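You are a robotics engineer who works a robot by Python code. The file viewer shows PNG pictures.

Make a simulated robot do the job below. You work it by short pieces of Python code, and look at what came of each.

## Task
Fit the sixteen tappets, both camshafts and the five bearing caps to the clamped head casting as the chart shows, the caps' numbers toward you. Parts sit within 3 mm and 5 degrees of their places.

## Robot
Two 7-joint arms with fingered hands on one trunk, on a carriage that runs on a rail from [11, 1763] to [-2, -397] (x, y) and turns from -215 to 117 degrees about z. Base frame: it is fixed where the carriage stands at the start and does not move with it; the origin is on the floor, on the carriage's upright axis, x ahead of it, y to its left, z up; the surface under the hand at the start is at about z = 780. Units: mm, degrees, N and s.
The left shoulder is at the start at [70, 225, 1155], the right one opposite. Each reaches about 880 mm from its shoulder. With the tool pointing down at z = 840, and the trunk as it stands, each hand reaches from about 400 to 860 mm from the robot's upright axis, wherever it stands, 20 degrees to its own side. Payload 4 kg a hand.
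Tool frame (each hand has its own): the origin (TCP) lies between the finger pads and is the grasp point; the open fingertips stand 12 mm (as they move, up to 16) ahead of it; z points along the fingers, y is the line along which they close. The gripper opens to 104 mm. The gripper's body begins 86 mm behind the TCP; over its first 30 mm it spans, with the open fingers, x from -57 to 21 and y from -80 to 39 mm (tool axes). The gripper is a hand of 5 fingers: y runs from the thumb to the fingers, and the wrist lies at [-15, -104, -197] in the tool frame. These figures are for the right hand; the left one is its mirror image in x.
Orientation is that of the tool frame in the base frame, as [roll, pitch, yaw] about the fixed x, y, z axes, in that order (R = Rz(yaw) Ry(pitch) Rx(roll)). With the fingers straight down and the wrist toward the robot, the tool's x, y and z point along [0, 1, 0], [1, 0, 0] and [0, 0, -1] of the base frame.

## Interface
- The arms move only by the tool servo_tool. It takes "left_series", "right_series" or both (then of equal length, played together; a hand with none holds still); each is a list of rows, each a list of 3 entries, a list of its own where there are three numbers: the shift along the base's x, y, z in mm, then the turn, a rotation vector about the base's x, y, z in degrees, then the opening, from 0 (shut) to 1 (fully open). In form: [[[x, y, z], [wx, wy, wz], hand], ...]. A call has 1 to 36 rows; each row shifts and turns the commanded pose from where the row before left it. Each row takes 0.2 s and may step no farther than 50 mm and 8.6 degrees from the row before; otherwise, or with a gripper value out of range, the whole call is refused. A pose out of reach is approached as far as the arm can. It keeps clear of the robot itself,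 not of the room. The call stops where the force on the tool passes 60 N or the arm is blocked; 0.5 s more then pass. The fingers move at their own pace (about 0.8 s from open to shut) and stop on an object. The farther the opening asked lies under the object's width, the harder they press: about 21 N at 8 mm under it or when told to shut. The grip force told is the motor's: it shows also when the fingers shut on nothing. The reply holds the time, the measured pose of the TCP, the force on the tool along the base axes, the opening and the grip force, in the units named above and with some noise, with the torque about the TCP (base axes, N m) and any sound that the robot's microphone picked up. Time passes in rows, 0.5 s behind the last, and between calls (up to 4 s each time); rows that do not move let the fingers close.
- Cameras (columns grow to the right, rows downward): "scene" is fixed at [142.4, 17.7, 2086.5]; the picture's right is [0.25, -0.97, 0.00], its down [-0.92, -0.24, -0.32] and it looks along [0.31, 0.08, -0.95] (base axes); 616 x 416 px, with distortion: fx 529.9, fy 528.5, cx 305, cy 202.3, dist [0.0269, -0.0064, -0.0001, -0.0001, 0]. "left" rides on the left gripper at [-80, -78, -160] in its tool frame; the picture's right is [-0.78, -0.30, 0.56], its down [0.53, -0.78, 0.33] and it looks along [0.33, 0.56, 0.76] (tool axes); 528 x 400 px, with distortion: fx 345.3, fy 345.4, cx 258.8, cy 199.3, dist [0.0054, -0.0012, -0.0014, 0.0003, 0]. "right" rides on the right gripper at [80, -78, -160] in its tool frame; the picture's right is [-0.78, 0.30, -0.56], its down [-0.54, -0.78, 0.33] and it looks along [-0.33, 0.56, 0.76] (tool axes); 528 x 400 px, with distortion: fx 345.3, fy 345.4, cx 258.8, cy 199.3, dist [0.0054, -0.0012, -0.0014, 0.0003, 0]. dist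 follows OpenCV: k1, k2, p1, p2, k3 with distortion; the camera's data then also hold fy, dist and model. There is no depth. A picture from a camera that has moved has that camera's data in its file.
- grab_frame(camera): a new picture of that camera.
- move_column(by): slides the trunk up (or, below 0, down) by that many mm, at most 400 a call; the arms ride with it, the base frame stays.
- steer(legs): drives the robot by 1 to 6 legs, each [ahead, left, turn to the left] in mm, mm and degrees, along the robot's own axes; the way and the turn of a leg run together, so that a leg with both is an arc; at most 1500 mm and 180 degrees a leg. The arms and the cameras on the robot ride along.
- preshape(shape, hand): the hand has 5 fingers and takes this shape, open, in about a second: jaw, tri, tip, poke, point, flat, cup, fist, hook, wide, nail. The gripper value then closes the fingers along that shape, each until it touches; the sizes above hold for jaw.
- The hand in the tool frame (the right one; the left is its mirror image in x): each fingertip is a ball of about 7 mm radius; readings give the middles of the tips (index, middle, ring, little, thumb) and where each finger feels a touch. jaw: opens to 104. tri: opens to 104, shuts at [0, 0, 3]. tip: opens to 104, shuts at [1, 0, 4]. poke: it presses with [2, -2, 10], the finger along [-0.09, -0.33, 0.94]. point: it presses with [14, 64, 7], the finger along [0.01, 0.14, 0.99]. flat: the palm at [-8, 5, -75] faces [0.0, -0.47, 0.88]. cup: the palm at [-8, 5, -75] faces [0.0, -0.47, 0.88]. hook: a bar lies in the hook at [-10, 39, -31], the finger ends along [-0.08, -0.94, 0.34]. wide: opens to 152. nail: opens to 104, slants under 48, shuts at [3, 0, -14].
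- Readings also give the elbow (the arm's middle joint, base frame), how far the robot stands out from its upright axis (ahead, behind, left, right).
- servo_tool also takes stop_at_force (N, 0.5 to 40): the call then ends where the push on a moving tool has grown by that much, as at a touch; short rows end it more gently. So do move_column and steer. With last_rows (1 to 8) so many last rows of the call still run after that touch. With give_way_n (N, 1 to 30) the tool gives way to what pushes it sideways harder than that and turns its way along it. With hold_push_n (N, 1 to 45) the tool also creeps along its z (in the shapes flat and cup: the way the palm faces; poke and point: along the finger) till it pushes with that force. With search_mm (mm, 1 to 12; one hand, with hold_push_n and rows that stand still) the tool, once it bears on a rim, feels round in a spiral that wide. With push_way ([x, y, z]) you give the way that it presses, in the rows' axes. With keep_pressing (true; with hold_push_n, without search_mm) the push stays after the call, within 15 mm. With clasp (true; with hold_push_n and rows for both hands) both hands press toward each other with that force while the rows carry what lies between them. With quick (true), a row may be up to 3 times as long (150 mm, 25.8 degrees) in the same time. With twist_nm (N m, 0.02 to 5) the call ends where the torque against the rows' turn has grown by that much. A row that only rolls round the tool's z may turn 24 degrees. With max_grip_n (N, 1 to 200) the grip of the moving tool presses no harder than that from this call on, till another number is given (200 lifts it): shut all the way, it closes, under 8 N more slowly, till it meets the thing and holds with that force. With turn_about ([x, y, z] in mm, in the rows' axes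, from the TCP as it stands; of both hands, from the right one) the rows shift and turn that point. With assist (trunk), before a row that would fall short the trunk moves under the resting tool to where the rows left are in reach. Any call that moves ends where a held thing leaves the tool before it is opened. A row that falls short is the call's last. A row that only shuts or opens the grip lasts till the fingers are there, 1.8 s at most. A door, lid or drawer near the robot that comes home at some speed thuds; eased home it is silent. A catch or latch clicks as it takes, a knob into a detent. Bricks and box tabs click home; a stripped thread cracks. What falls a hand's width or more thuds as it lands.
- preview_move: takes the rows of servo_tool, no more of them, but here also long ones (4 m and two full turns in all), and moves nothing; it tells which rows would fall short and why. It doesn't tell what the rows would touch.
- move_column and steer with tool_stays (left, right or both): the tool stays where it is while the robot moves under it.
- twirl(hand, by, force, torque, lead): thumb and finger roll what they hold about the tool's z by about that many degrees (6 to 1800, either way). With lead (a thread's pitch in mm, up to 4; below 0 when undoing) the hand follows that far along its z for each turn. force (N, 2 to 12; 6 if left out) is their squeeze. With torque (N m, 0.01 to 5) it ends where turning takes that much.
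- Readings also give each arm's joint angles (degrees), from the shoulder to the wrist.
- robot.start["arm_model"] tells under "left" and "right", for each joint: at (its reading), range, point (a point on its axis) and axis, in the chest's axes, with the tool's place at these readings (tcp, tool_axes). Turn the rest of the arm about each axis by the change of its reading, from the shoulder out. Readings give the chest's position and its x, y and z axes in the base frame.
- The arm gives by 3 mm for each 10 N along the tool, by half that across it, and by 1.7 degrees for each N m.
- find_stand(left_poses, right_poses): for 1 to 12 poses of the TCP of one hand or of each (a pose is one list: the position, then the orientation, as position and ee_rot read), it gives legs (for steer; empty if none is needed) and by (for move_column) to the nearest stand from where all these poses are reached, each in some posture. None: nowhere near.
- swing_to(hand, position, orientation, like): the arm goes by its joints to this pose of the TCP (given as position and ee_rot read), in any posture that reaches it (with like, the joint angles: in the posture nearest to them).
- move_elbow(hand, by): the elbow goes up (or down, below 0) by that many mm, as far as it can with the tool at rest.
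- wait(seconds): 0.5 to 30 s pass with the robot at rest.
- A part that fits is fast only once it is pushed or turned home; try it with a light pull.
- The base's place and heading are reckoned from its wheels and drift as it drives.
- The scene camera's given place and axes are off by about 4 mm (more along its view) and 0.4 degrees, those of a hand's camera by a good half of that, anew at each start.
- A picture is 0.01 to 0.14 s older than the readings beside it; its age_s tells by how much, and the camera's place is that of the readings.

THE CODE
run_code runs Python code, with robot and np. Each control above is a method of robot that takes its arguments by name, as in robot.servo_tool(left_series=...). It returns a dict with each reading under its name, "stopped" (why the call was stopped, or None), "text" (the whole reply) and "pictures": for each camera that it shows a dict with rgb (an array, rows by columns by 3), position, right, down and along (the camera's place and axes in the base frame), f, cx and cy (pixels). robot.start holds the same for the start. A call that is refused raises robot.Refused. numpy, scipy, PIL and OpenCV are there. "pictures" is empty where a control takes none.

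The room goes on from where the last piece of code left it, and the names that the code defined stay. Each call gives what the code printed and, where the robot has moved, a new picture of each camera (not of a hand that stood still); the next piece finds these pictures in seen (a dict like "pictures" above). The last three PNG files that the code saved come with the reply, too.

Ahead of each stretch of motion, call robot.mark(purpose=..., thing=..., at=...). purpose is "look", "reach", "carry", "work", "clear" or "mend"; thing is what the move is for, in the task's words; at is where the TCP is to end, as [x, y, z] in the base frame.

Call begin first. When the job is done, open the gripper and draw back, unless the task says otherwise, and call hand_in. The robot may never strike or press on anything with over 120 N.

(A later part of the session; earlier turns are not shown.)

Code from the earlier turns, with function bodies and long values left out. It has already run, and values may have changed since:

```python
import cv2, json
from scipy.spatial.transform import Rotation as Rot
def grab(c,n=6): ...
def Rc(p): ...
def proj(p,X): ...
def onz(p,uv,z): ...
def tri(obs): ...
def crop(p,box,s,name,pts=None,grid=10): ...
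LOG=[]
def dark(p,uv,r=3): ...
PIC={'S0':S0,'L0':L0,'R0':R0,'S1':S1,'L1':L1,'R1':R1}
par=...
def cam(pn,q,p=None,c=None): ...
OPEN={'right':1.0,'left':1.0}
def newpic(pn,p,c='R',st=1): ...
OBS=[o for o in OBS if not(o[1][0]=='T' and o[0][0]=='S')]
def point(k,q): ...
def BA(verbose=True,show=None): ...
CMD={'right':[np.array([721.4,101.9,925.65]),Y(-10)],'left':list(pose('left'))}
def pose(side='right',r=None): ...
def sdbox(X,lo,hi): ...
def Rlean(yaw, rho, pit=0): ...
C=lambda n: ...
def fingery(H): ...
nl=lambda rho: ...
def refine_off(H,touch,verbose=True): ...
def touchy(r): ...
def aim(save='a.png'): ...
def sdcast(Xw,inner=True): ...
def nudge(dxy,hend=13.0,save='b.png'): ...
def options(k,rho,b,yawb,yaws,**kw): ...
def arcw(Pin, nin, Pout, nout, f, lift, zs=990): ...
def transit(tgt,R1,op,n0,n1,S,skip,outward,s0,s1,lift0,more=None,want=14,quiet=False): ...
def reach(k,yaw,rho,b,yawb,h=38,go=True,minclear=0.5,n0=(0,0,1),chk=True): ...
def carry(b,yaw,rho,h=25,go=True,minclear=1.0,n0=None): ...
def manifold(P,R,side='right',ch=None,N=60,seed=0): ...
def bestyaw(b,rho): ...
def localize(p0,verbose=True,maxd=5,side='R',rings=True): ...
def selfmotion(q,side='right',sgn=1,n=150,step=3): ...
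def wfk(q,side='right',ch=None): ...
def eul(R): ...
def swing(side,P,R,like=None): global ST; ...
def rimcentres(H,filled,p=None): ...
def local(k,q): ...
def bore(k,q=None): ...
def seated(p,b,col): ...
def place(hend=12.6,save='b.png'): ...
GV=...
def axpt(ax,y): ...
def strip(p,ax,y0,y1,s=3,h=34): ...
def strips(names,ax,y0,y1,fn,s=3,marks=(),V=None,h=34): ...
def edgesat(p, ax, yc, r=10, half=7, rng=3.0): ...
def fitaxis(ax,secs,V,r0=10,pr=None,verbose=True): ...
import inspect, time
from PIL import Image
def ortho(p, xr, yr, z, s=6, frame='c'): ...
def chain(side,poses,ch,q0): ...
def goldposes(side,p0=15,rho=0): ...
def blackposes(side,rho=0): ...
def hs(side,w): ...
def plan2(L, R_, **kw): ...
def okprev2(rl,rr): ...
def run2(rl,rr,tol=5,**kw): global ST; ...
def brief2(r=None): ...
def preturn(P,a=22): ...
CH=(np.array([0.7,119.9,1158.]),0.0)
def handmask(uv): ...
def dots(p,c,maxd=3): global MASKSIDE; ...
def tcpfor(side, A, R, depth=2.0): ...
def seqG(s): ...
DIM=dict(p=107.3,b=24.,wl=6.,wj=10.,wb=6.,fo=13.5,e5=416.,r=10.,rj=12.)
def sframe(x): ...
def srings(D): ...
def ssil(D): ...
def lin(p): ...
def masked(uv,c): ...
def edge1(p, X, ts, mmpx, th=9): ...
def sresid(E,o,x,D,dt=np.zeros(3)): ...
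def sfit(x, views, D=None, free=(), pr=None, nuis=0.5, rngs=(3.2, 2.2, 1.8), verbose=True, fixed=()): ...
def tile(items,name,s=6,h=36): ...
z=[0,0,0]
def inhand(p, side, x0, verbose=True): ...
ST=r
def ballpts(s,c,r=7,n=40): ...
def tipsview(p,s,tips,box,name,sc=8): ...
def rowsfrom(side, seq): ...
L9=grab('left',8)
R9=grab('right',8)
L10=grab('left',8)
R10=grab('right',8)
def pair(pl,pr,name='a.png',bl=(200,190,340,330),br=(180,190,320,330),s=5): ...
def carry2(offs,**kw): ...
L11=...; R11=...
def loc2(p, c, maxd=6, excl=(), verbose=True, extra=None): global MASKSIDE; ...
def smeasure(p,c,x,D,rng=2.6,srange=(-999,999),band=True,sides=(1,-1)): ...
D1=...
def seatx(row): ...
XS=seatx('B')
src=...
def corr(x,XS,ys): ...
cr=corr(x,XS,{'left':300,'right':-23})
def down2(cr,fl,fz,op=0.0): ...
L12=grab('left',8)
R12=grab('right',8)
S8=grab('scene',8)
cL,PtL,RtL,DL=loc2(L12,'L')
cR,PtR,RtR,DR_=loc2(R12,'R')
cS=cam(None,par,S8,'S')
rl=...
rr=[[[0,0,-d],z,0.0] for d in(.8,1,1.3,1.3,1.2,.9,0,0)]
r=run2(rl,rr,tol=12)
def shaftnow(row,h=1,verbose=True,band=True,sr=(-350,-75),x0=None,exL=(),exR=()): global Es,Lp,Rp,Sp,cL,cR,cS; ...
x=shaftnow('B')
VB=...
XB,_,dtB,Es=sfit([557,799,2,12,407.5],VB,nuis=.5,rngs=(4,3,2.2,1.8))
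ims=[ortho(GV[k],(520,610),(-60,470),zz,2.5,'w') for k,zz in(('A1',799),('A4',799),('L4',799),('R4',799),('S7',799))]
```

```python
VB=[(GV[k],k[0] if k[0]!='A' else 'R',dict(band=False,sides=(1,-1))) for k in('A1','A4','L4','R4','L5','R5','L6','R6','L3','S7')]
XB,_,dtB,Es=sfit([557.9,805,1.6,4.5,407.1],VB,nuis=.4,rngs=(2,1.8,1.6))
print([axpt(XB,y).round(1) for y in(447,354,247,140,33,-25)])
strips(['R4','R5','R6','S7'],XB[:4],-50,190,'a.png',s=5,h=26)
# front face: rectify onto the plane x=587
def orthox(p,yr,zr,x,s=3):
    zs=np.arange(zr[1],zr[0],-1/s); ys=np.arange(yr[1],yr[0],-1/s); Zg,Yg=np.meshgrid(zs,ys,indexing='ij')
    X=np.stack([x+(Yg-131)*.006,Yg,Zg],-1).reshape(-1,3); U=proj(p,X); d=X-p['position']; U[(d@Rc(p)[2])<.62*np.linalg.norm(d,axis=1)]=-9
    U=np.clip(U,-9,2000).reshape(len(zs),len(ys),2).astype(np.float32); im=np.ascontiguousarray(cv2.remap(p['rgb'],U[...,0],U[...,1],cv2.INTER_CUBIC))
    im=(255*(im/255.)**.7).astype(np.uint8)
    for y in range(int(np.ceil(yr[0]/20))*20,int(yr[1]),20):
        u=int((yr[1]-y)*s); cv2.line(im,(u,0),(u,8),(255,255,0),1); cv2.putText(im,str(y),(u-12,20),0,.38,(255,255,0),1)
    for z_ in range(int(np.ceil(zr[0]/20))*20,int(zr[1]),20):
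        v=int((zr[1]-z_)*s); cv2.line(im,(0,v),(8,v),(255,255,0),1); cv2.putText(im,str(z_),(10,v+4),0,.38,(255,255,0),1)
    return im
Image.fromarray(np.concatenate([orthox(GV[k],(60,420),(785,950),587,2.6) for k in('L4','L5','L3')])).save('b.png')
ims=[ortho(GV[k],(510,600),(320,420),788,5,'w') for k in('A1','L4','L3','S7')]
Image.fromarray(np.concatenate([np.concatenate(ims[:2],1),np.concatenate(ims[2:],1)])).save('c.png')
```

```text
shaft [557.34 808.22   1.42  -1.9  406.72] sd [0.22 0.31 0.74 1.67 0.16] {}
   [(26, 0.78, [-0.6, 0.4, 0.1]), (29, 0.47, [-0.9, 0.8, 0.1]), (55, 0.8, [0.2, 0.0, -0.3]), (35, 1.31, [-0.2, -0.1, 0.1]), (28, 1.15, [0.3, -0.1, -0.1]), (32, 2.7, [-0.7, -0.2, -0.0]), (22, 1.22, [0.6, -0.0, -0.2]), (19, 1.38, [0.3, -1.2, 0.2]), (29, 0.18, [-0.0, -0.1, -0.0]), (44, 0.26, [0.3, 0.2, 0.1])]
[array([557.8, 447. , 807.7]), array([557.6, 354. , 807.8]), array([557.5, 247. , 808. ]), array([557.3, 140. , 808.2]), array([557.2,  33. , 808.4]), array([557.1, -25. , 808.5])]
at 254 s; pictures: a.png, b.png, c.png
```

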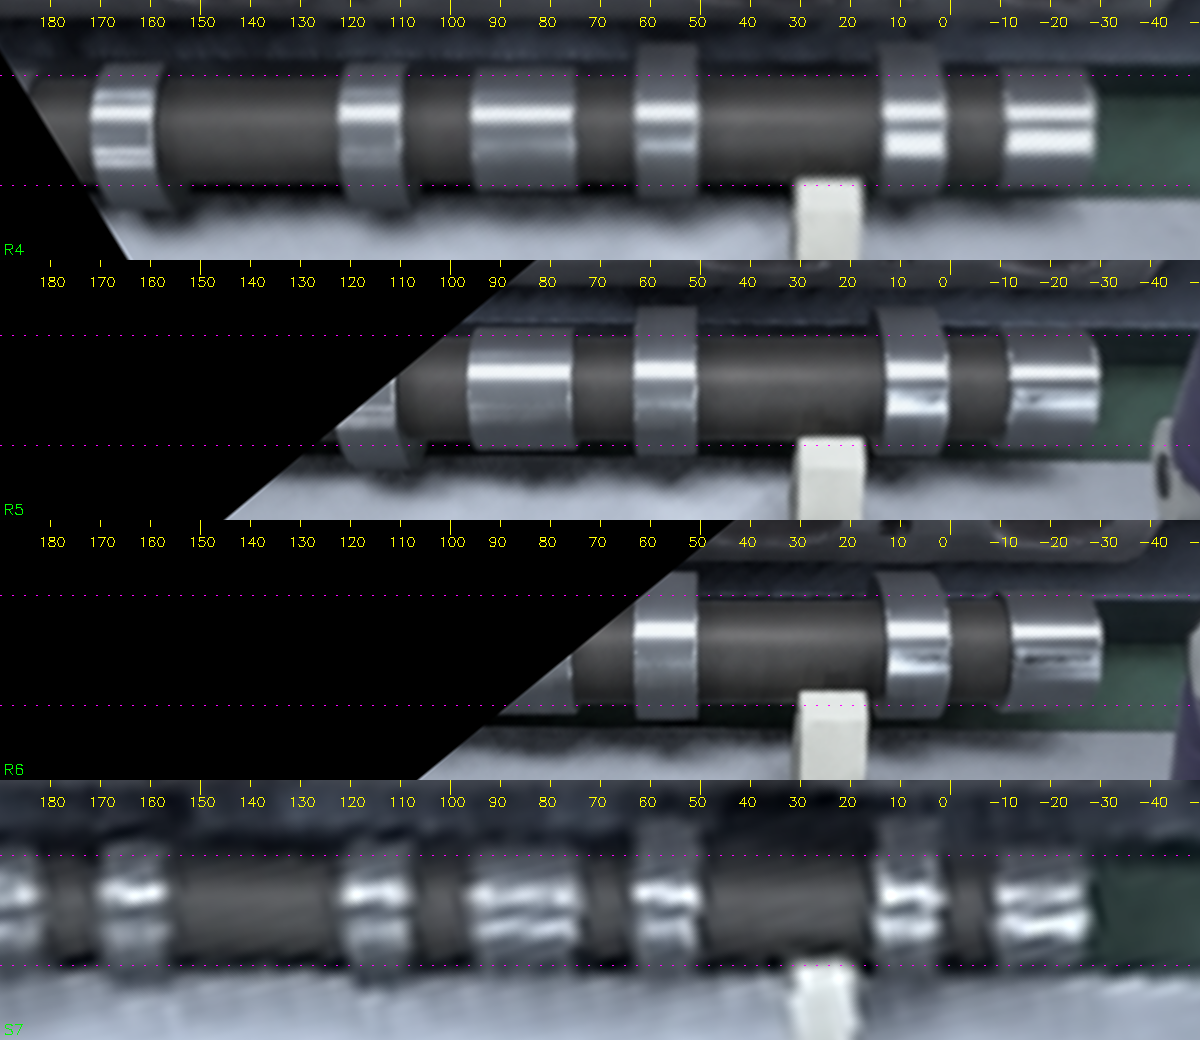

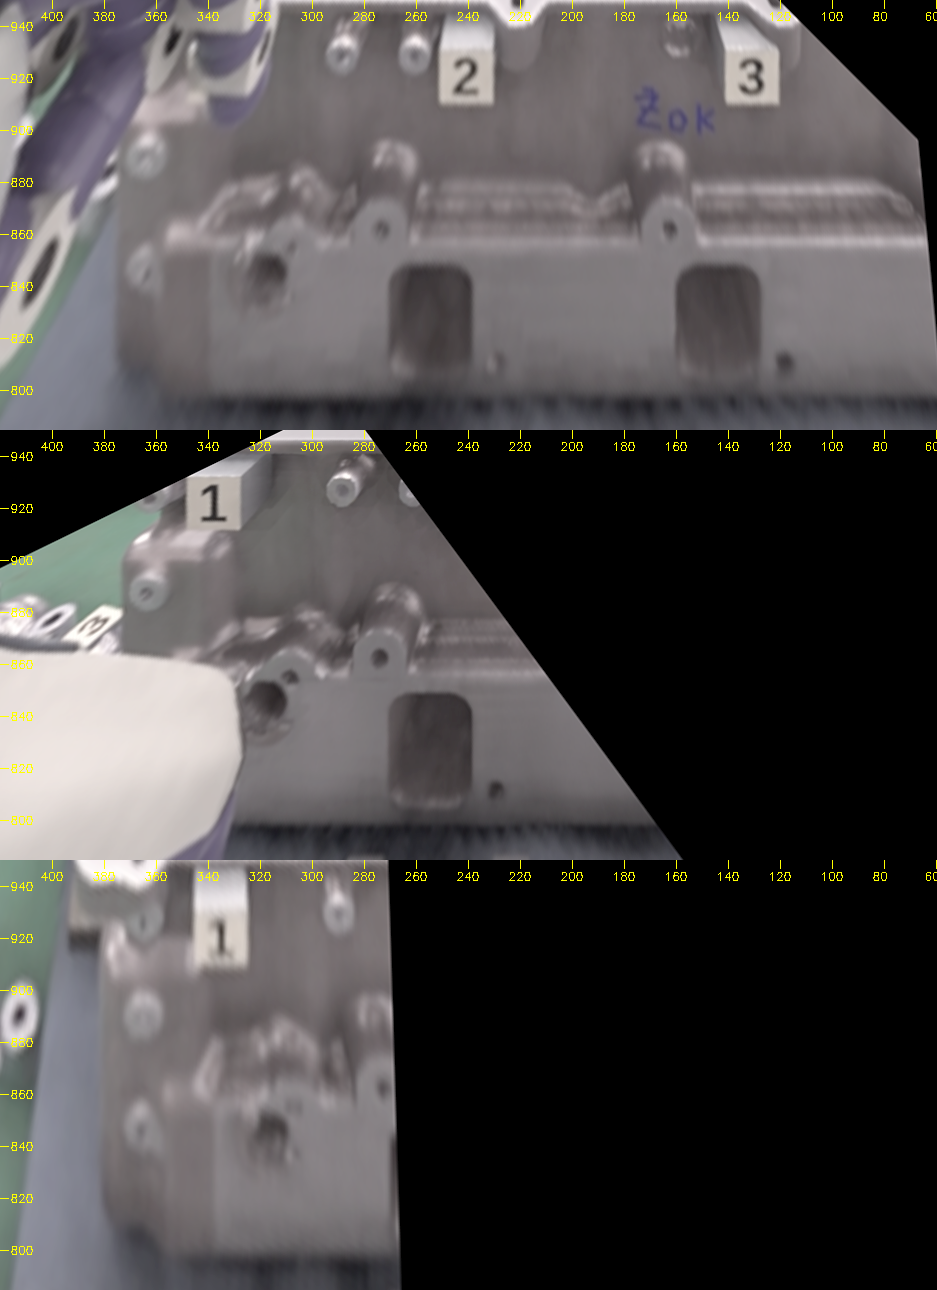

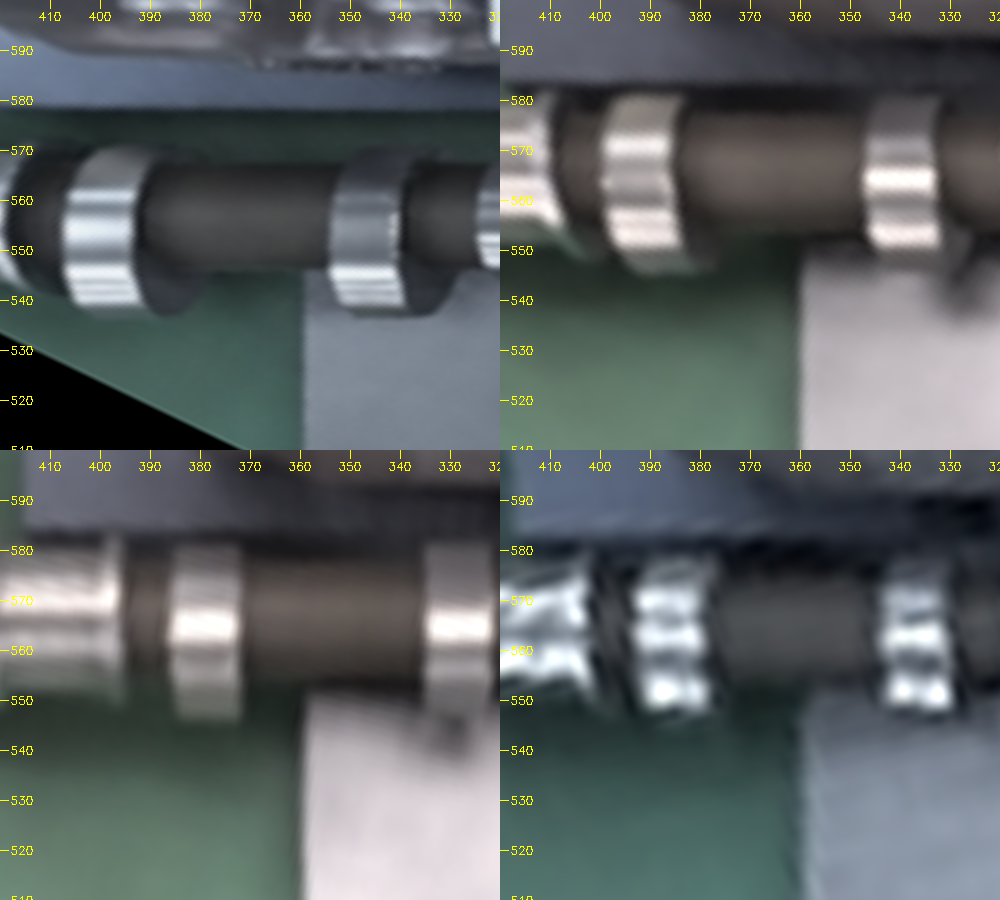

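```python
qR=np.array(ST['right_joint angles']); qL=np.array(ST['left_joint angles'])
for zt in(1158,1100,1050,1000):
    ch=(np.array([0.7,119.9,zt]),0.)
    for rho in(0,-6,-15):
        s_=''
        for pit in(-30,-38,-42):
            o=chain('right',[((600,60,1000),Rlean(0,rho,0)),((530,140,860),Rlean(0,rho,pit)),((557,140,820),Rlean(0,rho,pit)),((540,140,980),Rlean(0,rho+6,pit+10)),((649,79,930),Rlean(0,rho+6,-15))],ch,qR)
            s_+=f' | {pit}: '+' '.join(f'{m:.0f}' if e<2 else f'x{e:.0f}' for q,e,m in o)+f' {o[2][0][[1,2,4]]}'
        print(zt,rho,s_)
    o=chain('left',[((600,330,1000),Rlean(0,0,0)),((530,360,850),Rlean(0,0,-37)),((557,360,808),Rlean(0,0,-37)),((550,360,845),Rlean(0,-6,-37)),((540,360,980),Rlean(0,0,-27)),((649,300,930),Rlean(0,0,-15))],ch,qL)
    print('   left',' '.join(f'{m:.0f}' if e<2 else f'x{e:.0f}' for q,e,m in o),o[2][0],o[4][0])
```

```text
1158 0  | -30: 39 3 0 30 25 [   3. -133. -164.] | -38: 39 1 x7 23 26 [  -5. -142. -164.] | -42: 39 0 x10 20 26 [  -8. -145. -164.]
1158 -6  | -30: 42 1 x7 28 24 [   2. -137. -164.] | -38: 42 x2 x11 21 24 [  -5. -144. -164.] | -42: 42 x4 x12 17 24 [  -8. -147. -164.]
1158 -15  | -30: 40 x10 x20 23 21 [  -0. -143. -164.] | -38: 40 x9 x19 16 21 [  -6. -147. -164.] | -42: 40 x8 x21 13 21 [  -8. -147. -164.]
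   left 37 18 28 22 10 39 [ 38.  59. -77. 116. -31. -57. 101.] [ 56.  67. -62. 135.  18. -69.  73.]
1100 0  | -30: 36 9 5 30 32 [   6. -129. -159.] | -38: 36 5 1 26 33 [   0. -135. -163.] | -42: 36 4 0 24 33 [  -3. -139. -164.]
1100 -6  | -30: 39 5 1 28 31 [   8. -128. -163.] | -38: 39 3 x3 24 31 [   0. -137. -164.] | -42: 39 2 x4 23 32 [  -4. -141. -164.]
1100 -15  | -30: 42 0 x9 25 28 [   7. -134. -164.] | -38: 42 0 x10 22 29 [  -1. -142. -164.] | -42: 42 0 x10 20 29 [  -5. -144. -164.]
   left 34 11 20 15 9 38 [ 46.  64. -80. 124. -21. -60.  96.] [ 68.  68. -64. 135.  30. -73.  70.]
1050 0  | -30: 34 15 10 31 38 [   7. -125. -154.] | -38: 34 9 5 27 37 [   2. -132. -159.] | -42: 34 8 4 25 36 [  -1. -135. -160.]
1050 -6  | -30: 36 11 7 29 37 [  10. -124. -157.] | -38: 36 6 3 25 38 [   4. -132. -161.] | -42: 36 6 2 23 38 [   0. -135. -162.]
1050 -15  | -30: 41 4 1 26 35 [  15. -123. -163.] | -38: 41 3 0 22 36 [   5. -134. -164.] | -42: 41 3 x2 21 36 [   0. -138. -164.]
   left 31 7 15 11 10 38 [ 55.  66. -81. 129. -13. -62.  92.] [ 79.  68. -65. 134.  39. -76.  67.]
1000 0  | -30: 31 22 16 33 40 [  10. -121. -148.] | -38: 31 15 10 29 40 [   5. -127. -154.] | -42: 31 12 8 27 39 [   2. -131. -156.]
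1000 -6  | -30: 34 18 13 32 42 [  13. -120. -151.] | -38: 34 12 8 27 41 [   7. -127. -157.] | -42: 34 10 6 25 41 [   3. -131. -158.]
1000 -15  | -30: 38 12 7 29 42 [  17. -118. -157.] | -38: 38 6 3 25 42 [  10. -127. -161.] | -42: 38 6 2 23 42 [   5. -132. -162.]
   left 28 4 11 8 12 38 [ 64.  68. -83. 133.  -3. -64.  89.] [ 91.  66. -67. 132.  48. -79.  64.]
at 254 s; pictures: none, as the robot has not moved
```

```python
def posesB(side,pit=-38,rho=0):
    if side=='right': return [((600,60,1000),Rlean(0,0,0)),((530,140,860),Rlean(0,rho-6,pit)),((555,140,818),Rlean(0,rho-6,pit)),((540,140,980),Rlean(0,rho,pit+12)),((649,79,990),Rlean(0,rho,-15)),((649,79,930),Rlean(0,rho,-15))]
    return [((600,330,1000),Rlean(0,0,0)),((530,360,850),Rlean(0,0,-37)),((557,360,808),Rlean(0,0,-37)),((550,360,845),Rlean(0,-6,-37)),((540,360,980),Rlean(0,0,-25)),((649,300,990),Rlean(0,0,-15)),((649,300,930),Rlean(0,0,-15))]
res=[]
for y0,hd,zt in [(y0,hd,zt) for y0 in(-40,40,120) for hd in(-12,0,12,24) for zt in(1158,1080)]:
    ch=(np.array([0.7,y0,zt]),hd); s_=''
    for side,q in(('left',qL),('right',qR)):
        o=chain(side,posesB(side),ch,q); s_+=' | '+' '.join(f'{m:.0f}' if e<2 else f'x{e:.0f}' for q_,e,m in o)
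    print(y0,hd,zt,s_)
```

```text
-40 -12 1158  | 36 17 29 26 16 34 34 | 9 x67 x99 x14 5 5
-40 -12 1080  | 37 16 24 18 16 35 34 | 9 x22 x42 0 5 5
-40 0 1158  | 44 28 37 30 21 42 43 | 26 3 x3 10 21 20
-40 0 1080  | 38 20 28 23 21 43 42 | 25 6 6 12 21 21
-40 12 1158  | 47 34 44 37 29 53 54 | 33 10 5 20 35 29
-40 12 1080  | 41 27 35 30 28 52 53 | 31 14 13 23 37 36
-40 24 1158  | 49 43 54 47 38 48 48 | 28 10 8 23 31 26
-40 24 1080  | 43 36 45 39 38 48 48 | 26 12 11 24 34 34
40 -12 1158  | 30 16 26 19 7 29 30 | 22 x7 x16 10 18 18
40 -12 1080  | 33 8 16 10 7 30 29 | 22 5 0 12 19 18
40 0 1158  | 39 21 31 24 14 38 39 | 38 2 x4 21 33 27
40 0 1080  | 36 13 21 16 14 39 38 | 35 10 5 23 34 34
40 12 1158  | 44 28 38 32 22 49 50 | 33 8 3 25 33 24
40 12 1080  | 39 21 29 24 22 47 49 | 30 14 10 27 37 33
40 24 1158  | 45 37 48 41 32 42 41 | 28 5 1 18 30 20
40 24 1080  | 42 30 39 34 32 41 42 | 24 8 4 18 32 30
120 -12 1158  | 28 12 22 15 2 27 29 | 35 x12 x23 21 30 26
120 -12 1080  | 29 2 11 6 2 29 28 | 34 1 x7 25 31 31
120 0 1158  | 37 18 28 22 10 38 39 | 39 x2 x11 22 32 23
120 0 1080  | 33 9 18 13 10 37 38 | 35 4 0 25 40 33
120 12 1158  | 41 26 36 30 20 44 49 | 32 2 x7 16 29 19
120 12 1080  | 37 18 27 22 19 42 46 | 30 6 2 16 35 30
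120 24 1158  | 37 35 45 39 30 33 33 | 22 x10 x23 6 23 16
120 24 1080  | 36 27 36 31 30 32 34 | 23 4 x2 6 25 23
at 254 s; pictures: none, as the robot has not moved
```

```python
def Rx(a): return Rot.from_euler('x',a,degrees=True).as_matrix()
def sdshaft(X,x,nose=None):
    O,u=sframe(x); s=(X-O)@u; rad=np.linalg.norm(X-O-s[:,None]*u,axis=1)
    def seg(s0,s1,r):
        a=rad-r; b=np.maximum(s0-s,s-s1); return np.hypot(np.maximum(a,0),np.maximum(b,0))+np.minimum(np.maximum(a,b),0)
    ds=[seg(-435,36,10),seg(-14,14,15),seg(36,44,27)]+[seg(-107.25*k-10,-107.25*k+10,12) for k in(1,2,3,4)]
    ds+=[seg(-107.25*(k+.5)+l-6,-107.25*(k+.5)+l+6,nose or 20) for k in range(4) for l in(-24,24)]
    return np.min(ds,0)
SHAFTS={'gold':seatx('B'),'black':XB}
def env2(X):
    D={'table':X[:,2]-780.5,'tray':sdbox(X,(423,-99,700),(552,359.5,788)),'plate':sdbox(X,(579,-136,700),(804,414,799)),
       'face':sdbox(X-np.c_[(X[:,1]-131)*.006,0*X[:,:2]],(587,-100,700),(790,378,900)),'plates':sdbox(X,(583,-100,905),(600,392,942))}
    D['vblk']=np.min([sdbox(X,(x0,y0,700),(x0+44,y0+12,818.3)) for x0 in(429,500) for y0 in(19,235)],0)
    c=sdcast(X); c.pop('outer'); D.update(c)
    for k,x in SHAFTS.items(): D[k]=sdshaft(X,x)
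    xs=758+np.clip(X[:,2]-781,0,None)*0.49; D['chart']=np.maximum.reduce([(xs-X[:,0])*0.9,425-X[:,1],X[:,2]-1030])
    return D
def sweep2(Ps,Rs,side,ws,sub=2,lim=8,env=None):
    worst={}; ws=np.broadcast_to(ws,(len(Ps),))
    for i in range(len(Ps)-1):
        for t in np.arange(1,sub+1)/sub:
            S=hs(side,ws[i]*(1-t)+ws[i+1]*t); P_=Ps[i]*(1-t)+Ps[i+1]*t; R_=Rot.from_rotvec(t*Rot.from_matrix(Rs[i+1]@Rs[i].T).as_rotvec()).as_matrix()@Rs[i]
            for k,v in (env or env2)(P_+S[:,:3]@R_.T).items():
                m=float((v-S[:,3]).min())
                if m<worst.get(k,(1e9,))[0]: worst[k]=(round(m,1),i)
    return {k:v for k,v in worst.items() if v[0]<lim}
RBL=Rx(-6)@Rlean(0,0,-37); RBR=Rlean(0,0,-31)
def tcp2(A,R,d,y=0.): return np.array(A,float)-R@[0,y,3.5-d]
gL=tcp2(axpt(XB,360.),RBL,5.0); hL=gL-RBL[:,2]*42
gR=tcp2([548.6,134,822],RBR,5.5); hR=gR-RBR[:,2]*52
print(gL,hL,gR,hR)
DZ=110
PLs=pose('left')[0]; PRs=pose('right')[0]+[0,0,-1.5]
a,b=plan2(dict(wps=[PLs+[5,0,22],PLs+[5,0,80],[575,340,1010],hL+[0,0,DZ]],R1=RBL,op=0.225,start=(PLs,pose('left')[1])),
          dict(wps=[PRs+[5,0,22],PRs+[5,0,80],[580,90,1015],hR+[0,0,DZ]],R1=RBR,op=0.26,start=(PRs,pose('right')[1])),rwin=(.18,1),owin=(.5,.9),rad=30,acc=14,vmax=44)
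for rows in(a[0],b[0]):
    for row in rows: row[2]=max(row[2],0.30) if row is not rows[-1] and rows.index(row)<len(rows)//2 else row[2]
print(len(a[0]),[r_[2] for r_ in a[0]],[r_[2] for r_ in b[0]])
print(sweep2(a[1],a[2],'left',30),sweep2(b[1],b[2],'right',30))
print(sweep2([hL+[0,0,DZ],hL,gL],[RBL]*3,'left',23,sub=8))
print(okprev2(a[0],b[0]))
for side,pl in(('left',a),('right',b)):
    o=chain(side,list(zip(pl[1],pl[2])),CH,ST[side+'_joint angles']); print([m for q,e,m in o],o[-1][0])
```

```text
[558.53691678 359.87477979 806.62642958] [533.2606858  363.38094577 839.98537063] [549.63007615 134.         820.2856654 ] [522.84809625 134.         864.85836504]
13 [0.3, 0.3, 0.3, 0.3, 0.3, 0.3, 0.1774, 0.191, 0.2045, 0.2181, 0.225, 0.225, 0.225] [0.3, 0.3, 0.3, 0.3, 0.3, 0.3, 0.0351, 0.0991, 0.1632, 0.2272, 0.26, 0.26, 0.26]
{'tube': (5.1, 0), 'gold': (-3.5, 1)} {'tube': (4.3, 0), 'gold': (-1.3, 1)}
{'table': (4.3, 1), 'tray': (-3.2, 1), 'face': (2.3, 1), 'front': (7.9, 1), 'left': (7.9, 1), 'black': (0.6, 1)}
True
[np.float64(32.7), np.float64(32.6), np.float64(31.6), np.float64(29.9), np.float64(32.7), np.float64(37.2), np.float64(41.0), np.float64(41.5), np.float64(29.8), np.float64(19.8), np.float64(13.1), np.float64(9.9), np.float64(8.8), np.float64(8.6)] [ 48.  72. -70. 135.  -8. -60.  93.]
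[np.float64(19.7), np.float64(19.2), np.float64(18.2), np.float64(17.2), np.float64(26.7), np.float64(39.8), np.float64(43.2), np.float64(43.8), np.float64(40.0), np.float64(32.3), np.float64(24.9), np.float64(19.2), np.float64(17.2), np.float64(17.0)] [ 113.    7. -124.  123. -147.   89.  -50.]
at 254 s; pictures: scene
```

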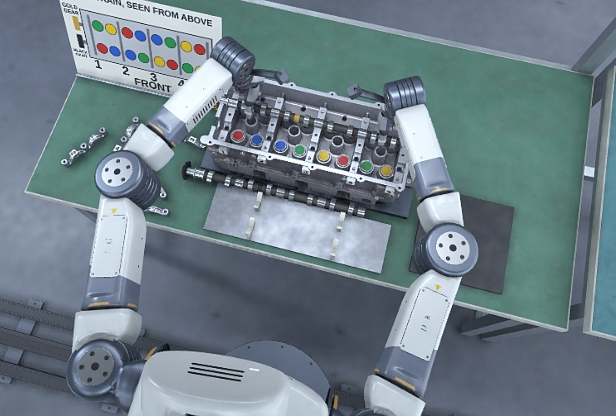

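```python
OPEN['left']=OPEN['right']=0.32
a,b=plan2(dict(wps=[PLs+[10.5,0,20],PLs+[10.5,0,80],[575,340,1010],hL+[0,0,DZ]],R1=RBL,op=0.215,start=(PLs,pose('left')[1])),
          dict(wps=[PRs+[8.5,0,20],PRs+[8.5,0,80],[580,90,1015],hR+[0,0,DZ]],R1=RBR,op=0.26,start=(PRs,pose('right')[1])),rwin=(.18,1),owin=(.5,.9),rad=18,acc=12,vmax=44)
sl_,sr_=sweep2(a[1],a[2],'left',34.5,sub=4),sweep2(b[1],b[2],'right',34.5,sub=4); print(len(a[0]),sl_,sr_)
rl=[[z,z,0.24],[z,z,0.32],[z,z,0.32],[z,z,0.32]]+a[0]
rr=[[[0,0,-1.0],z,0.09],[[0,0,-0.5],z,0.17],[z,z,0.32],[z,z,0.32]]+b[0]
ok=okprev2(rl,rr) and min(v[0] for v in list(sl_.values())+list(sr_.values()))>-0.8; print(ok)
if ok:
    robot.mark(purpose='clear',thing='gold-gear camshaft',at=(hR+[0,0,DZ]).round().tolist())
    r=run2(rl,rr,tol=6); brief2()
    if not r['stopped']:
        L13=grab('left',8); R13=grab('right',8)
        robot.mark(purpose='reach',thing='black-gear camshaft',at=hL.round().tolist())
        r=robot.move_column(by=-DZ); ST=r; LOG.append(r['text'])
        for s in CMD: CMD[s][0]=CMD[s][0]-[0,0,DZ]
        CH=(np.array([0.7,119.9,r['chest position'][2]]),0.); brief2(); print(CH,r['left_fingertips'],r['right_fingertips'])
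        L14=grab('left',8); R14=grab('right',8); S9=grab('scene',8)
        crop(L14,(0,0,528,400),2.4,'a.png',grid=20); crop(R14,(0,0,528,400),2.4,'b.png',grid=20); crop(S9,(190,60,430,210),5.5,'c.png',grid=20)
```

```text
13 {'face': (7.8, 0), 'back': (6.2, 1), 'tube': (4.4, 0), 'gold': (1.8, 1)} {'face': (6.7, 0), 'back': (5.2, 1), 'tube': (3.3, 0), 'gold': (3.2, 1)}
True
stop None t 259.5
  left P [533.9, 362.5, 947.9] [142.8, 5.9, 89.6] cmd [533.3 363.4 950. ] F [-0.1, 0.6, -0.1] T [-0.02, -0.01, 0.0] w 23.3 g 0.1 q [60.6, 72.7, -83.9, 135.3, -9.1, -60.5, 98.0]
  right P [524.0, 134.2, 976.0] [149.2, 0.0, 90.4] cmd [522.8 134.  974.9] F [-0.2, -0.3, -0.3] T [0.0, 0.03, -0.02] w 27.1 g 0.0 q [95.3, 16.1, -107.2, 122.8, -158.3, 98.2, -69.0]
stop None t 261.5
  left P [534.3, 363.2, 840.4] [142.8, 5.9, 89.6] cmd [533.3 363.4 840. ] F [0.5, 0.1, 0.1] T [0.01, -0.01, 0.03] w 23.3 g 0.1 q [62.3, 72.8, -85.6, 135.3, -8.9, -60.6, 98.5]
  right P [524.0, 134.7, 866.3] [149.2, 0.0, 90.4] cmd [522.8 134.  864.9] F [-0.7, -0.7, -0.6] T [-0.03, -0.01, 0.0] w 27.1 g 0.1 q [95.9, 16.0, -107.6, 122.8, -157.8, 98.0, -68.5]
(array([   0.7,  119.9, 1046.5]), 0.0) [[0.3, 17.9, 4.3], [8.8, -4.1, -48.3], [25.3, -7.5, -56.2], [36.8, -7.6, -61.6], [0.4, -18.9, 3.4]] [[1.1, 20.2, 3.9], [-9.1, -4.0, -46.2], [-25.3, -6.7, -54.2], [-36.8, -7.7, -62.3], [0.4, -21.9, 2.4]]
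at 261 s; pictures: scene, right, left, a.png, b.png, c.png
```

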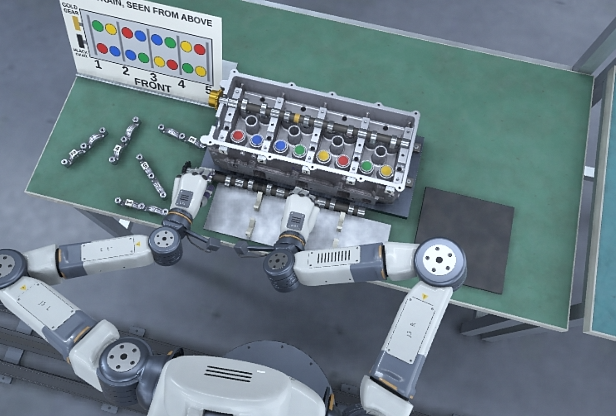

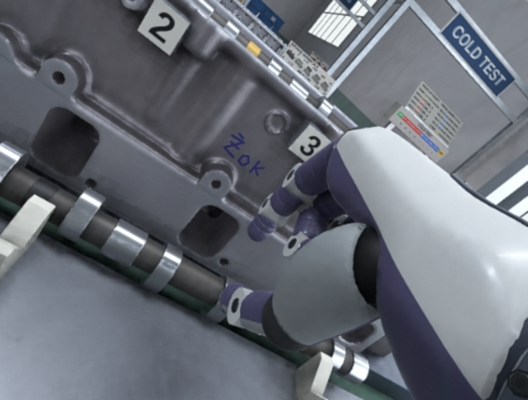

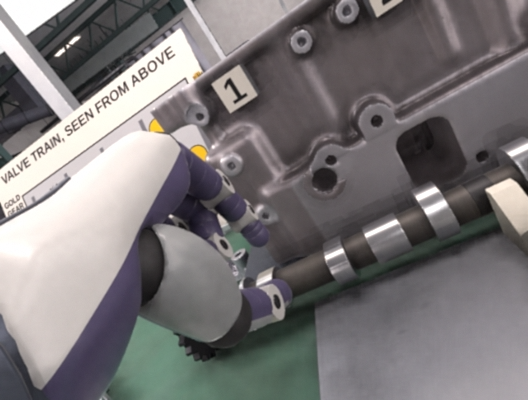

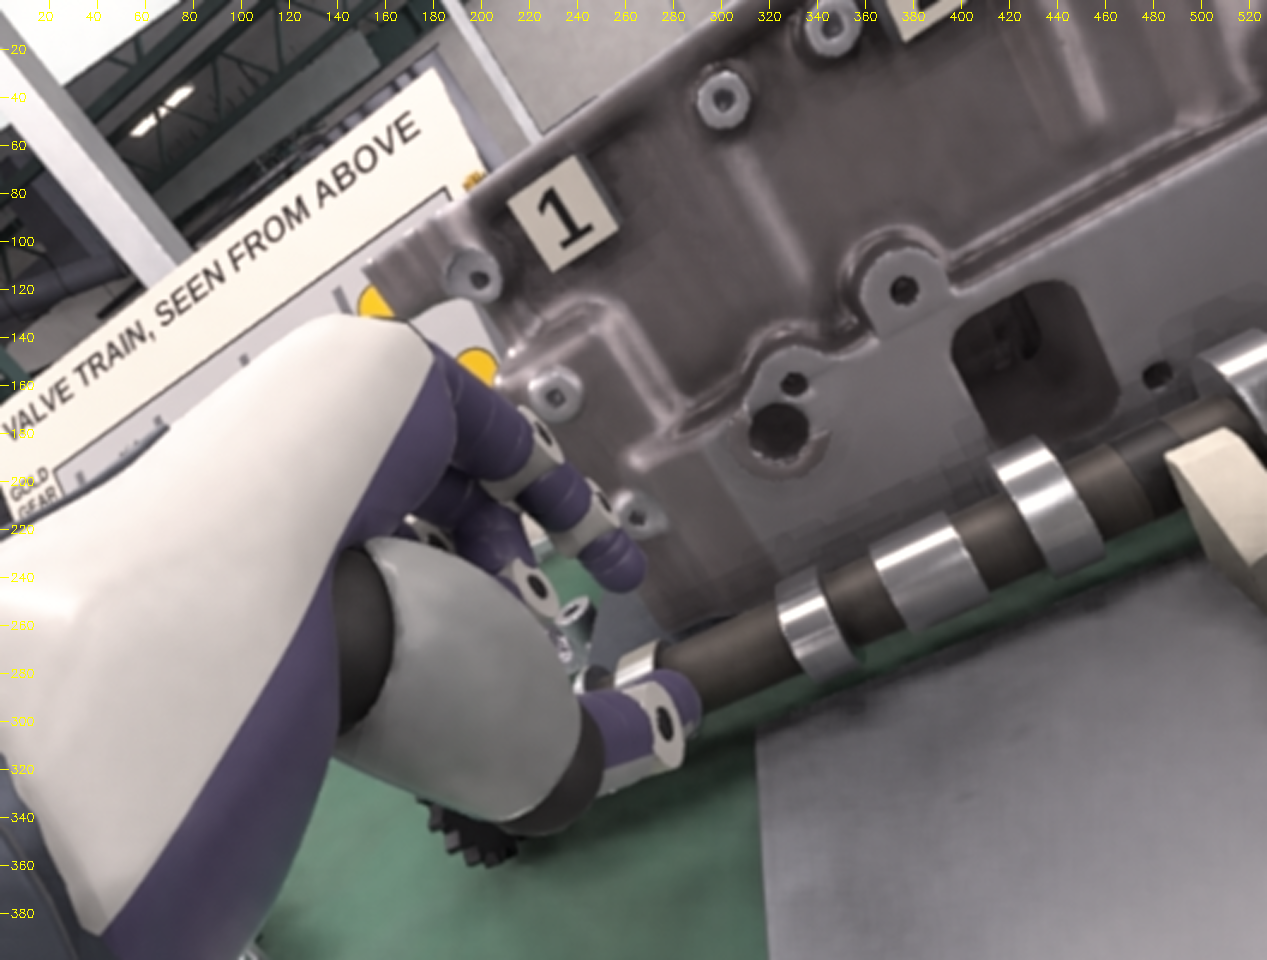

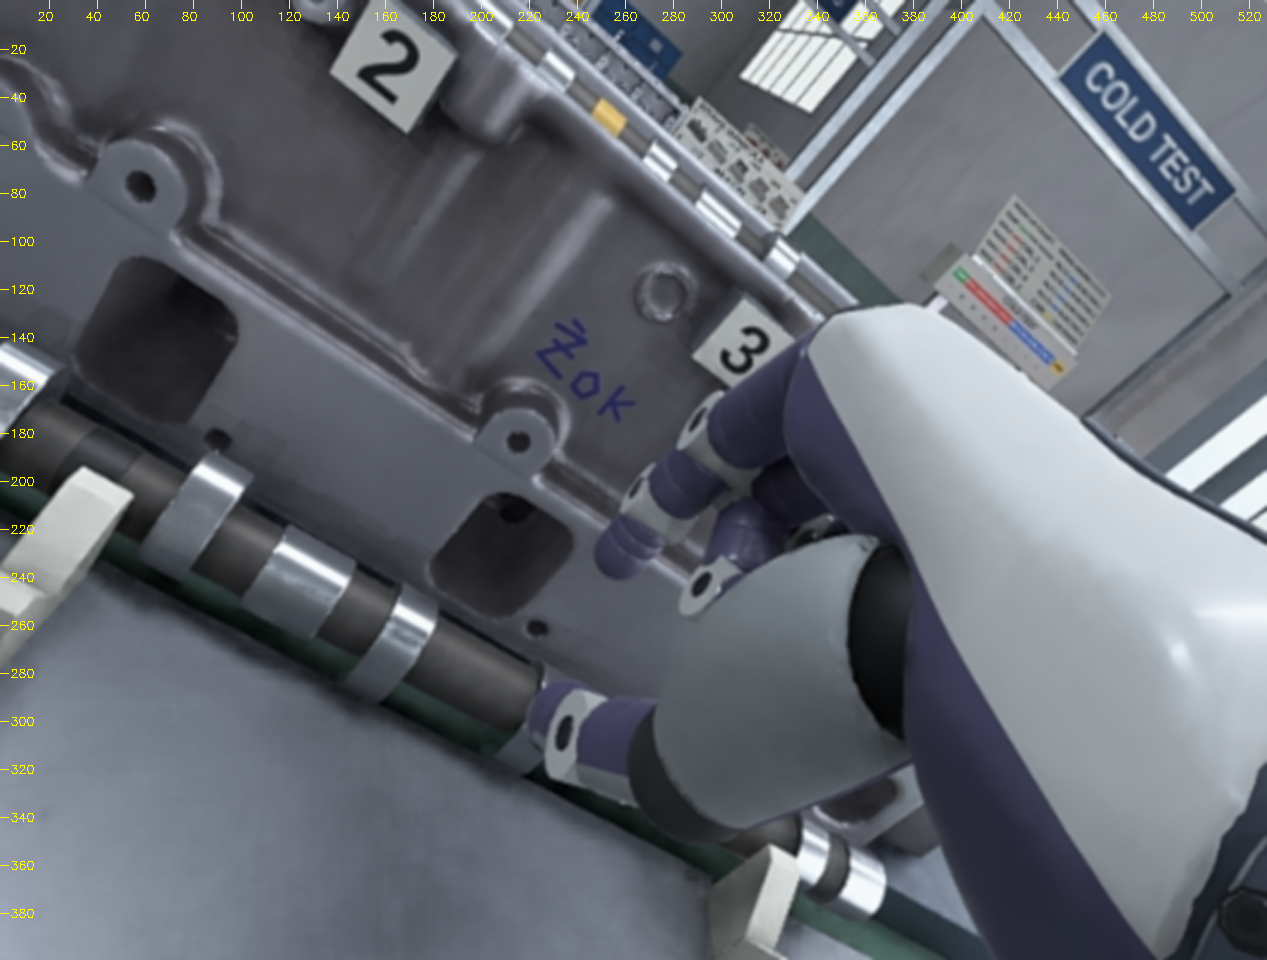

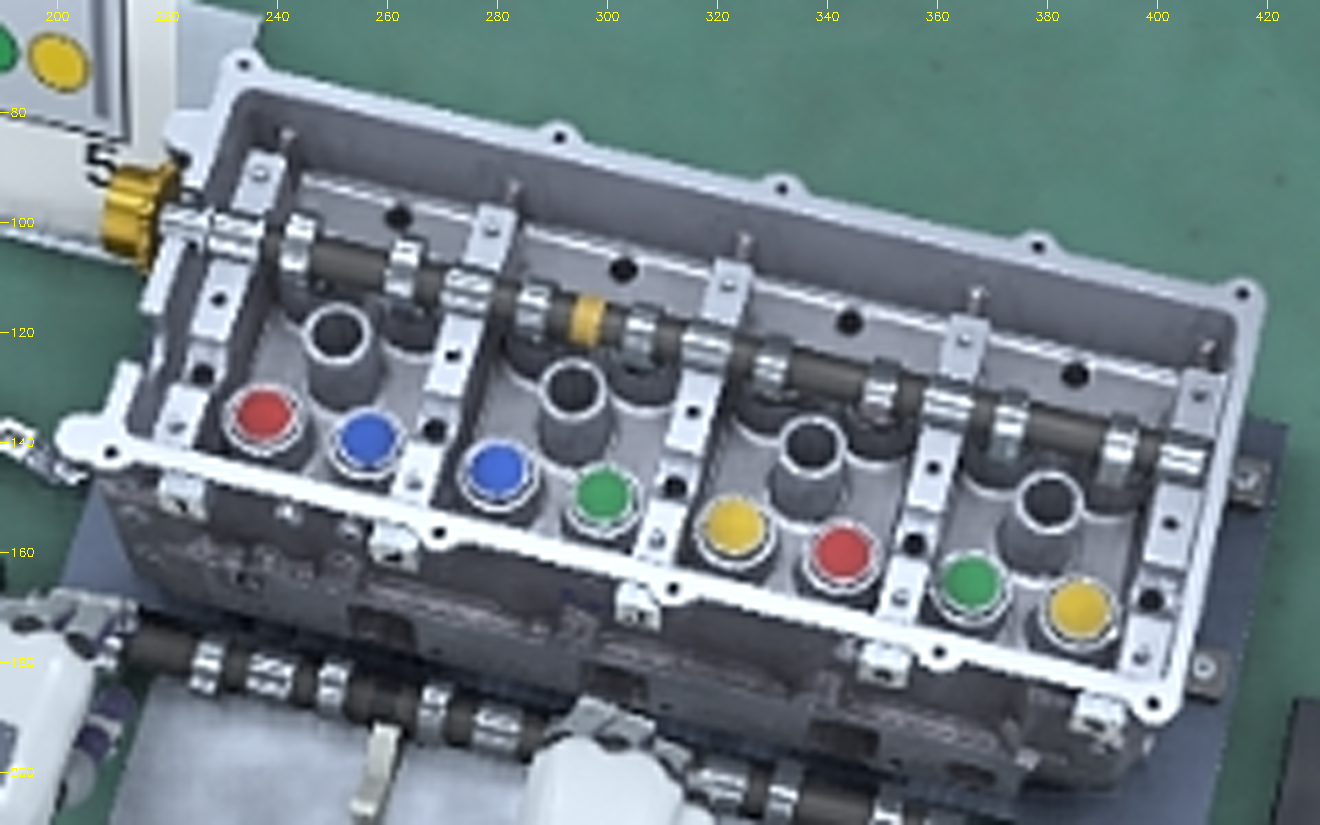

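```python
x,_,dt,Es=sfit(seatx('B'),[(cam(None,par,S9,'S'),'S',{})],nuis=.01,pr=np.array([1,3,3,3,3])); print('gold off',(x-seatx('B')).round(2))
cL11=loc2(L11,'L')[0]; cR11=loc2(R11,'R')[0]
for p,bs in((cL11,(('F1','r'),('F2','b'),('F3','b'))),(cR11,(('F6','r'),('F7','g'),('F8','y')))):
    for b_,c_ in bs: seated(p,b_,c_)
for nm,p,c in(('L14',L14,'L'),('R14',R14,'R'),('L13',L13,'L'),('R13',R13,'R')): newpic(nm,p,c,2)
FH={'J':(587.8,273,862.5),'K':(587.2,162.5,862.5),'M':(587.6,229.5,811.5),'N':(587,118.5,811.5)}
for k,X in FH.items():
    ob=[]
    for pn in('L4','L5','L6','L7','L14','R14','L13','R13','R4'):
        p=C(pn); d=np.array(X)-p['position']
        if d@Rc(p)[2]<.65*np.linalg.norm(d): continue
        uv=proj(p,X)[0]
        if masked(uv,pn[0]) or min(uv)<9: continue
        rp=3.0*p['f']/(d@Rc(p)[2]); u=dark(PIC[pn],uv,rp*1.5+1); ob.append((pn,u))
    Xn,e=tri([(C(pn),u) for pn,u in ob]); print(k,Xn.round(1),[(pn,v.tolist()) for (pn,u),v in zip(ob,e)])
    for j,a_ in enumerate('xyz'): par[f'X{k}{a_}']=Xn[j]
    for (pn,u),v in zip(ob,e):
        if np.hypot(*v)<4: OBS.append((pn,'X'+k,u))
OBS+= [('L14','XA',np.array([485.3,188.0])),('L14','XB',np.array([509.5,177.8])),('R14','XA',np.array([34.5,194.3])),('R14','XB',np.array([54.3,205.5]))]
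sd=BA(verbose=False)
for k in 'ABJKMN': print(k,point('X'+k,par).round(1))
for pn in('L14','R14'): print(pn,[round(float(par[f'{pn}n{j}']),2) for j in range(6)],[(o[1],(proj(C(pn),point(o[1],par))[0]-o[2]).round(1).tolist()) for o in OBS if o[0]==pn])
print('; '.join(f'{k}={par[k]:.2f}' for k in par if k[:3] in('st2',) or (k[0] in 'LR' and k[2:]=='_') or k in('cx','cy','cz','cyaw')))
for k in list(GV):
    if k in PIC: GV[k]=C(k)
for k in('L14','R14'): GV[k]=C(k)
VB=[(GV[k],k[0] if k[0]!='A' else 'R',dict(band=False)) for k in('L14','R14','A1','A4','L4','R4','L5','L3','S7')]
XB,_,dtB,Es=sfit(XB,VB,nuis=.3,rngs=(2.5,1.8,1.6))
print([axpt(XB,y).round(1) for y in(447,360,140,-25)])
crop(GV['L14'],(240,120,528,330),4.4,'a.png',pts=proj(GV['L14'],[e[3] for e in Es[0]]),grid=20)
print('tray corner',onz(GV['L14'],[(314,303.5),(500,232)],788).round(1))
```

```text
shaft [712.93 928.3    6.36   0.98 347.45] sd [0.61 1.21 1.63 2.85 0.16] {}
   [(94, 0.46, [-0.0, -0.0, 0.0])]
gold off [ 0.76 -2.04  0.38  0.98  0.85]
loc L [ 0.04 -1.62 -1.23  0.03  0.06  0.09] ['P2', 'h1', 'h2', 'B2'] [0.2, -0.4, 0.1, 0.2, 0.0, 0.5, -0.2, -0.2]
loc R [-0.21  2.03 -0.75 -0.03  0.06 -0.02] ['P4', 'h3', 'h4', 'B4'] [-0.1, -0.8, -0.3, 0.8, 0.0, 0.2, 0.3, -0.1]
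  seated? F1 top vs bore [ 0.14 -0.14  3.5 ] tilt [ 0.1 -0.4] r 12.05 n 60
  seated? F2 top vs bore [ 0.54 -0.21  3.5 ] tilt [-0.4 -0.2] r 12.08 n 60
  seated? F3 top vs bore [ 0.59 -0.06  3.5 ] tilt [-1.6  0.2] r 11.94 n 60
  seated? F6 top vs bore [-0.53 -0.43  3.5 ] tilt [0.3 0.2] r 11.89 n 60
  seated? F7 top vs bore [ 0.11 -0.07  3.5 ] tilt [0.5 0.9] r 11.72 n 60
  seated? F8 top vs bore [-0.15  0.07  3.5 ] tilt [-0.9  0.3] r 11.92 n 60
J [587.  273.4 864.5] [('L4', [-0.9, 0.1]), ('L5', [-0.4, -0.2]), ('L6', [0.6, -0.2]), ('L7', [0.5, -0.1]), ('L14', [0.5, -1.1]), ('R14', [-3.1, 0.8]), ('L13', [0.7, -1.4])]
K [585.3 162.7 866.3] [('L4', [0.1, -0.5]), ('R14', [-0.6, -0.4]), ('R13', [0.1, 1.2]), ('R4', [-0.3, -0.7])]
M [582.7 230.  816.4] [('L4', [1.0, -6.2]), ('L5', [-0.2, 2.0]), ('L6', [0.3, 2.6]), ('L7', [0.2, 2.2]), ('L14', [1.2, -3.9]), ('R14', [-3.6, -0.9]), ('R13', [-4.0, 2.0])]
N [577.3 121.1 820.6] [('L4', [0.4, -1.2]), ('R13', [-0.8, 4.1]), ('R4', [-0.3, -3.2])]
A [543.9 246.6 818.5]
B [544.  235.1 818.1]
J [586.7 273.5 864.7]
K [585.9 162.9 864.7]
M [585.1 229.3 814.3]
N [578.5 120.6 814.2]
L14 [0.08, -0.48, 0.42, 0.04, 0.0, 0.03] [('XJ', [0.3, -0.3]), ('XA', [-0.3, 0.2]), ('XB', [0.0, -0.0])]
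R14 [-1.25, 0.24, -0.23, -0.01, -0.03, -0.01] [('XJ', [-0.3, 0.3]), ('XK', [0.2, 0.2]), ('XM', [-0.0, -0.1]), ('XA', [-0.3, -0.4]), ('XB', [0.4, 0.1])]
cx=680.46; cy=131.80; cz=930.46; cyaw=-0.34; L0_=0.46; L1_=0.79; L2_=-2.02; L3_=0.05; L4_=0.06; L5_=-0.07; R0_=0.65; R1_=0.84; R2_=2.69; R3_=-0.19; R4_=-0.04; R5_=0.12; st20=-0.64; st21=0.45; st22=-0.06
shaft [557.1  808.39   0.67  -2.68 406.56] sd [0.21 0.27 0.7  1.25 0.15] {}
   [(28, 0.75, [1.7, -1.0, 0.1]), (32, 0.92, [0.2, 0.1, 0.4]), (26, 0.78, [-0.8, 0.3, 0.1]), (29, 0.5, [-1.0, 0.8, 0.1]), (55, 0.83, [0.3, -0.2, -0.3]), (39, 0.98, [-0.5, 0.1, -0.1]), (28, 1.25, [0.3, -0.2, -0.2]), (29, 0.19, [-0.2, -0.2, -0.1]), (49, 0.29, [0.1, 0.1, 0.0])]
[array([557.3, 447. , 807.6]), array([557.2, 360. , 807.8]), array([557.1, 140. , 808.4]), array([557. , -25. , 808.9])]
tray corner [[551.2 359.8 788. ]
 [546.9 247.4 788. ]]
at 261 s; pictures: a.png
```

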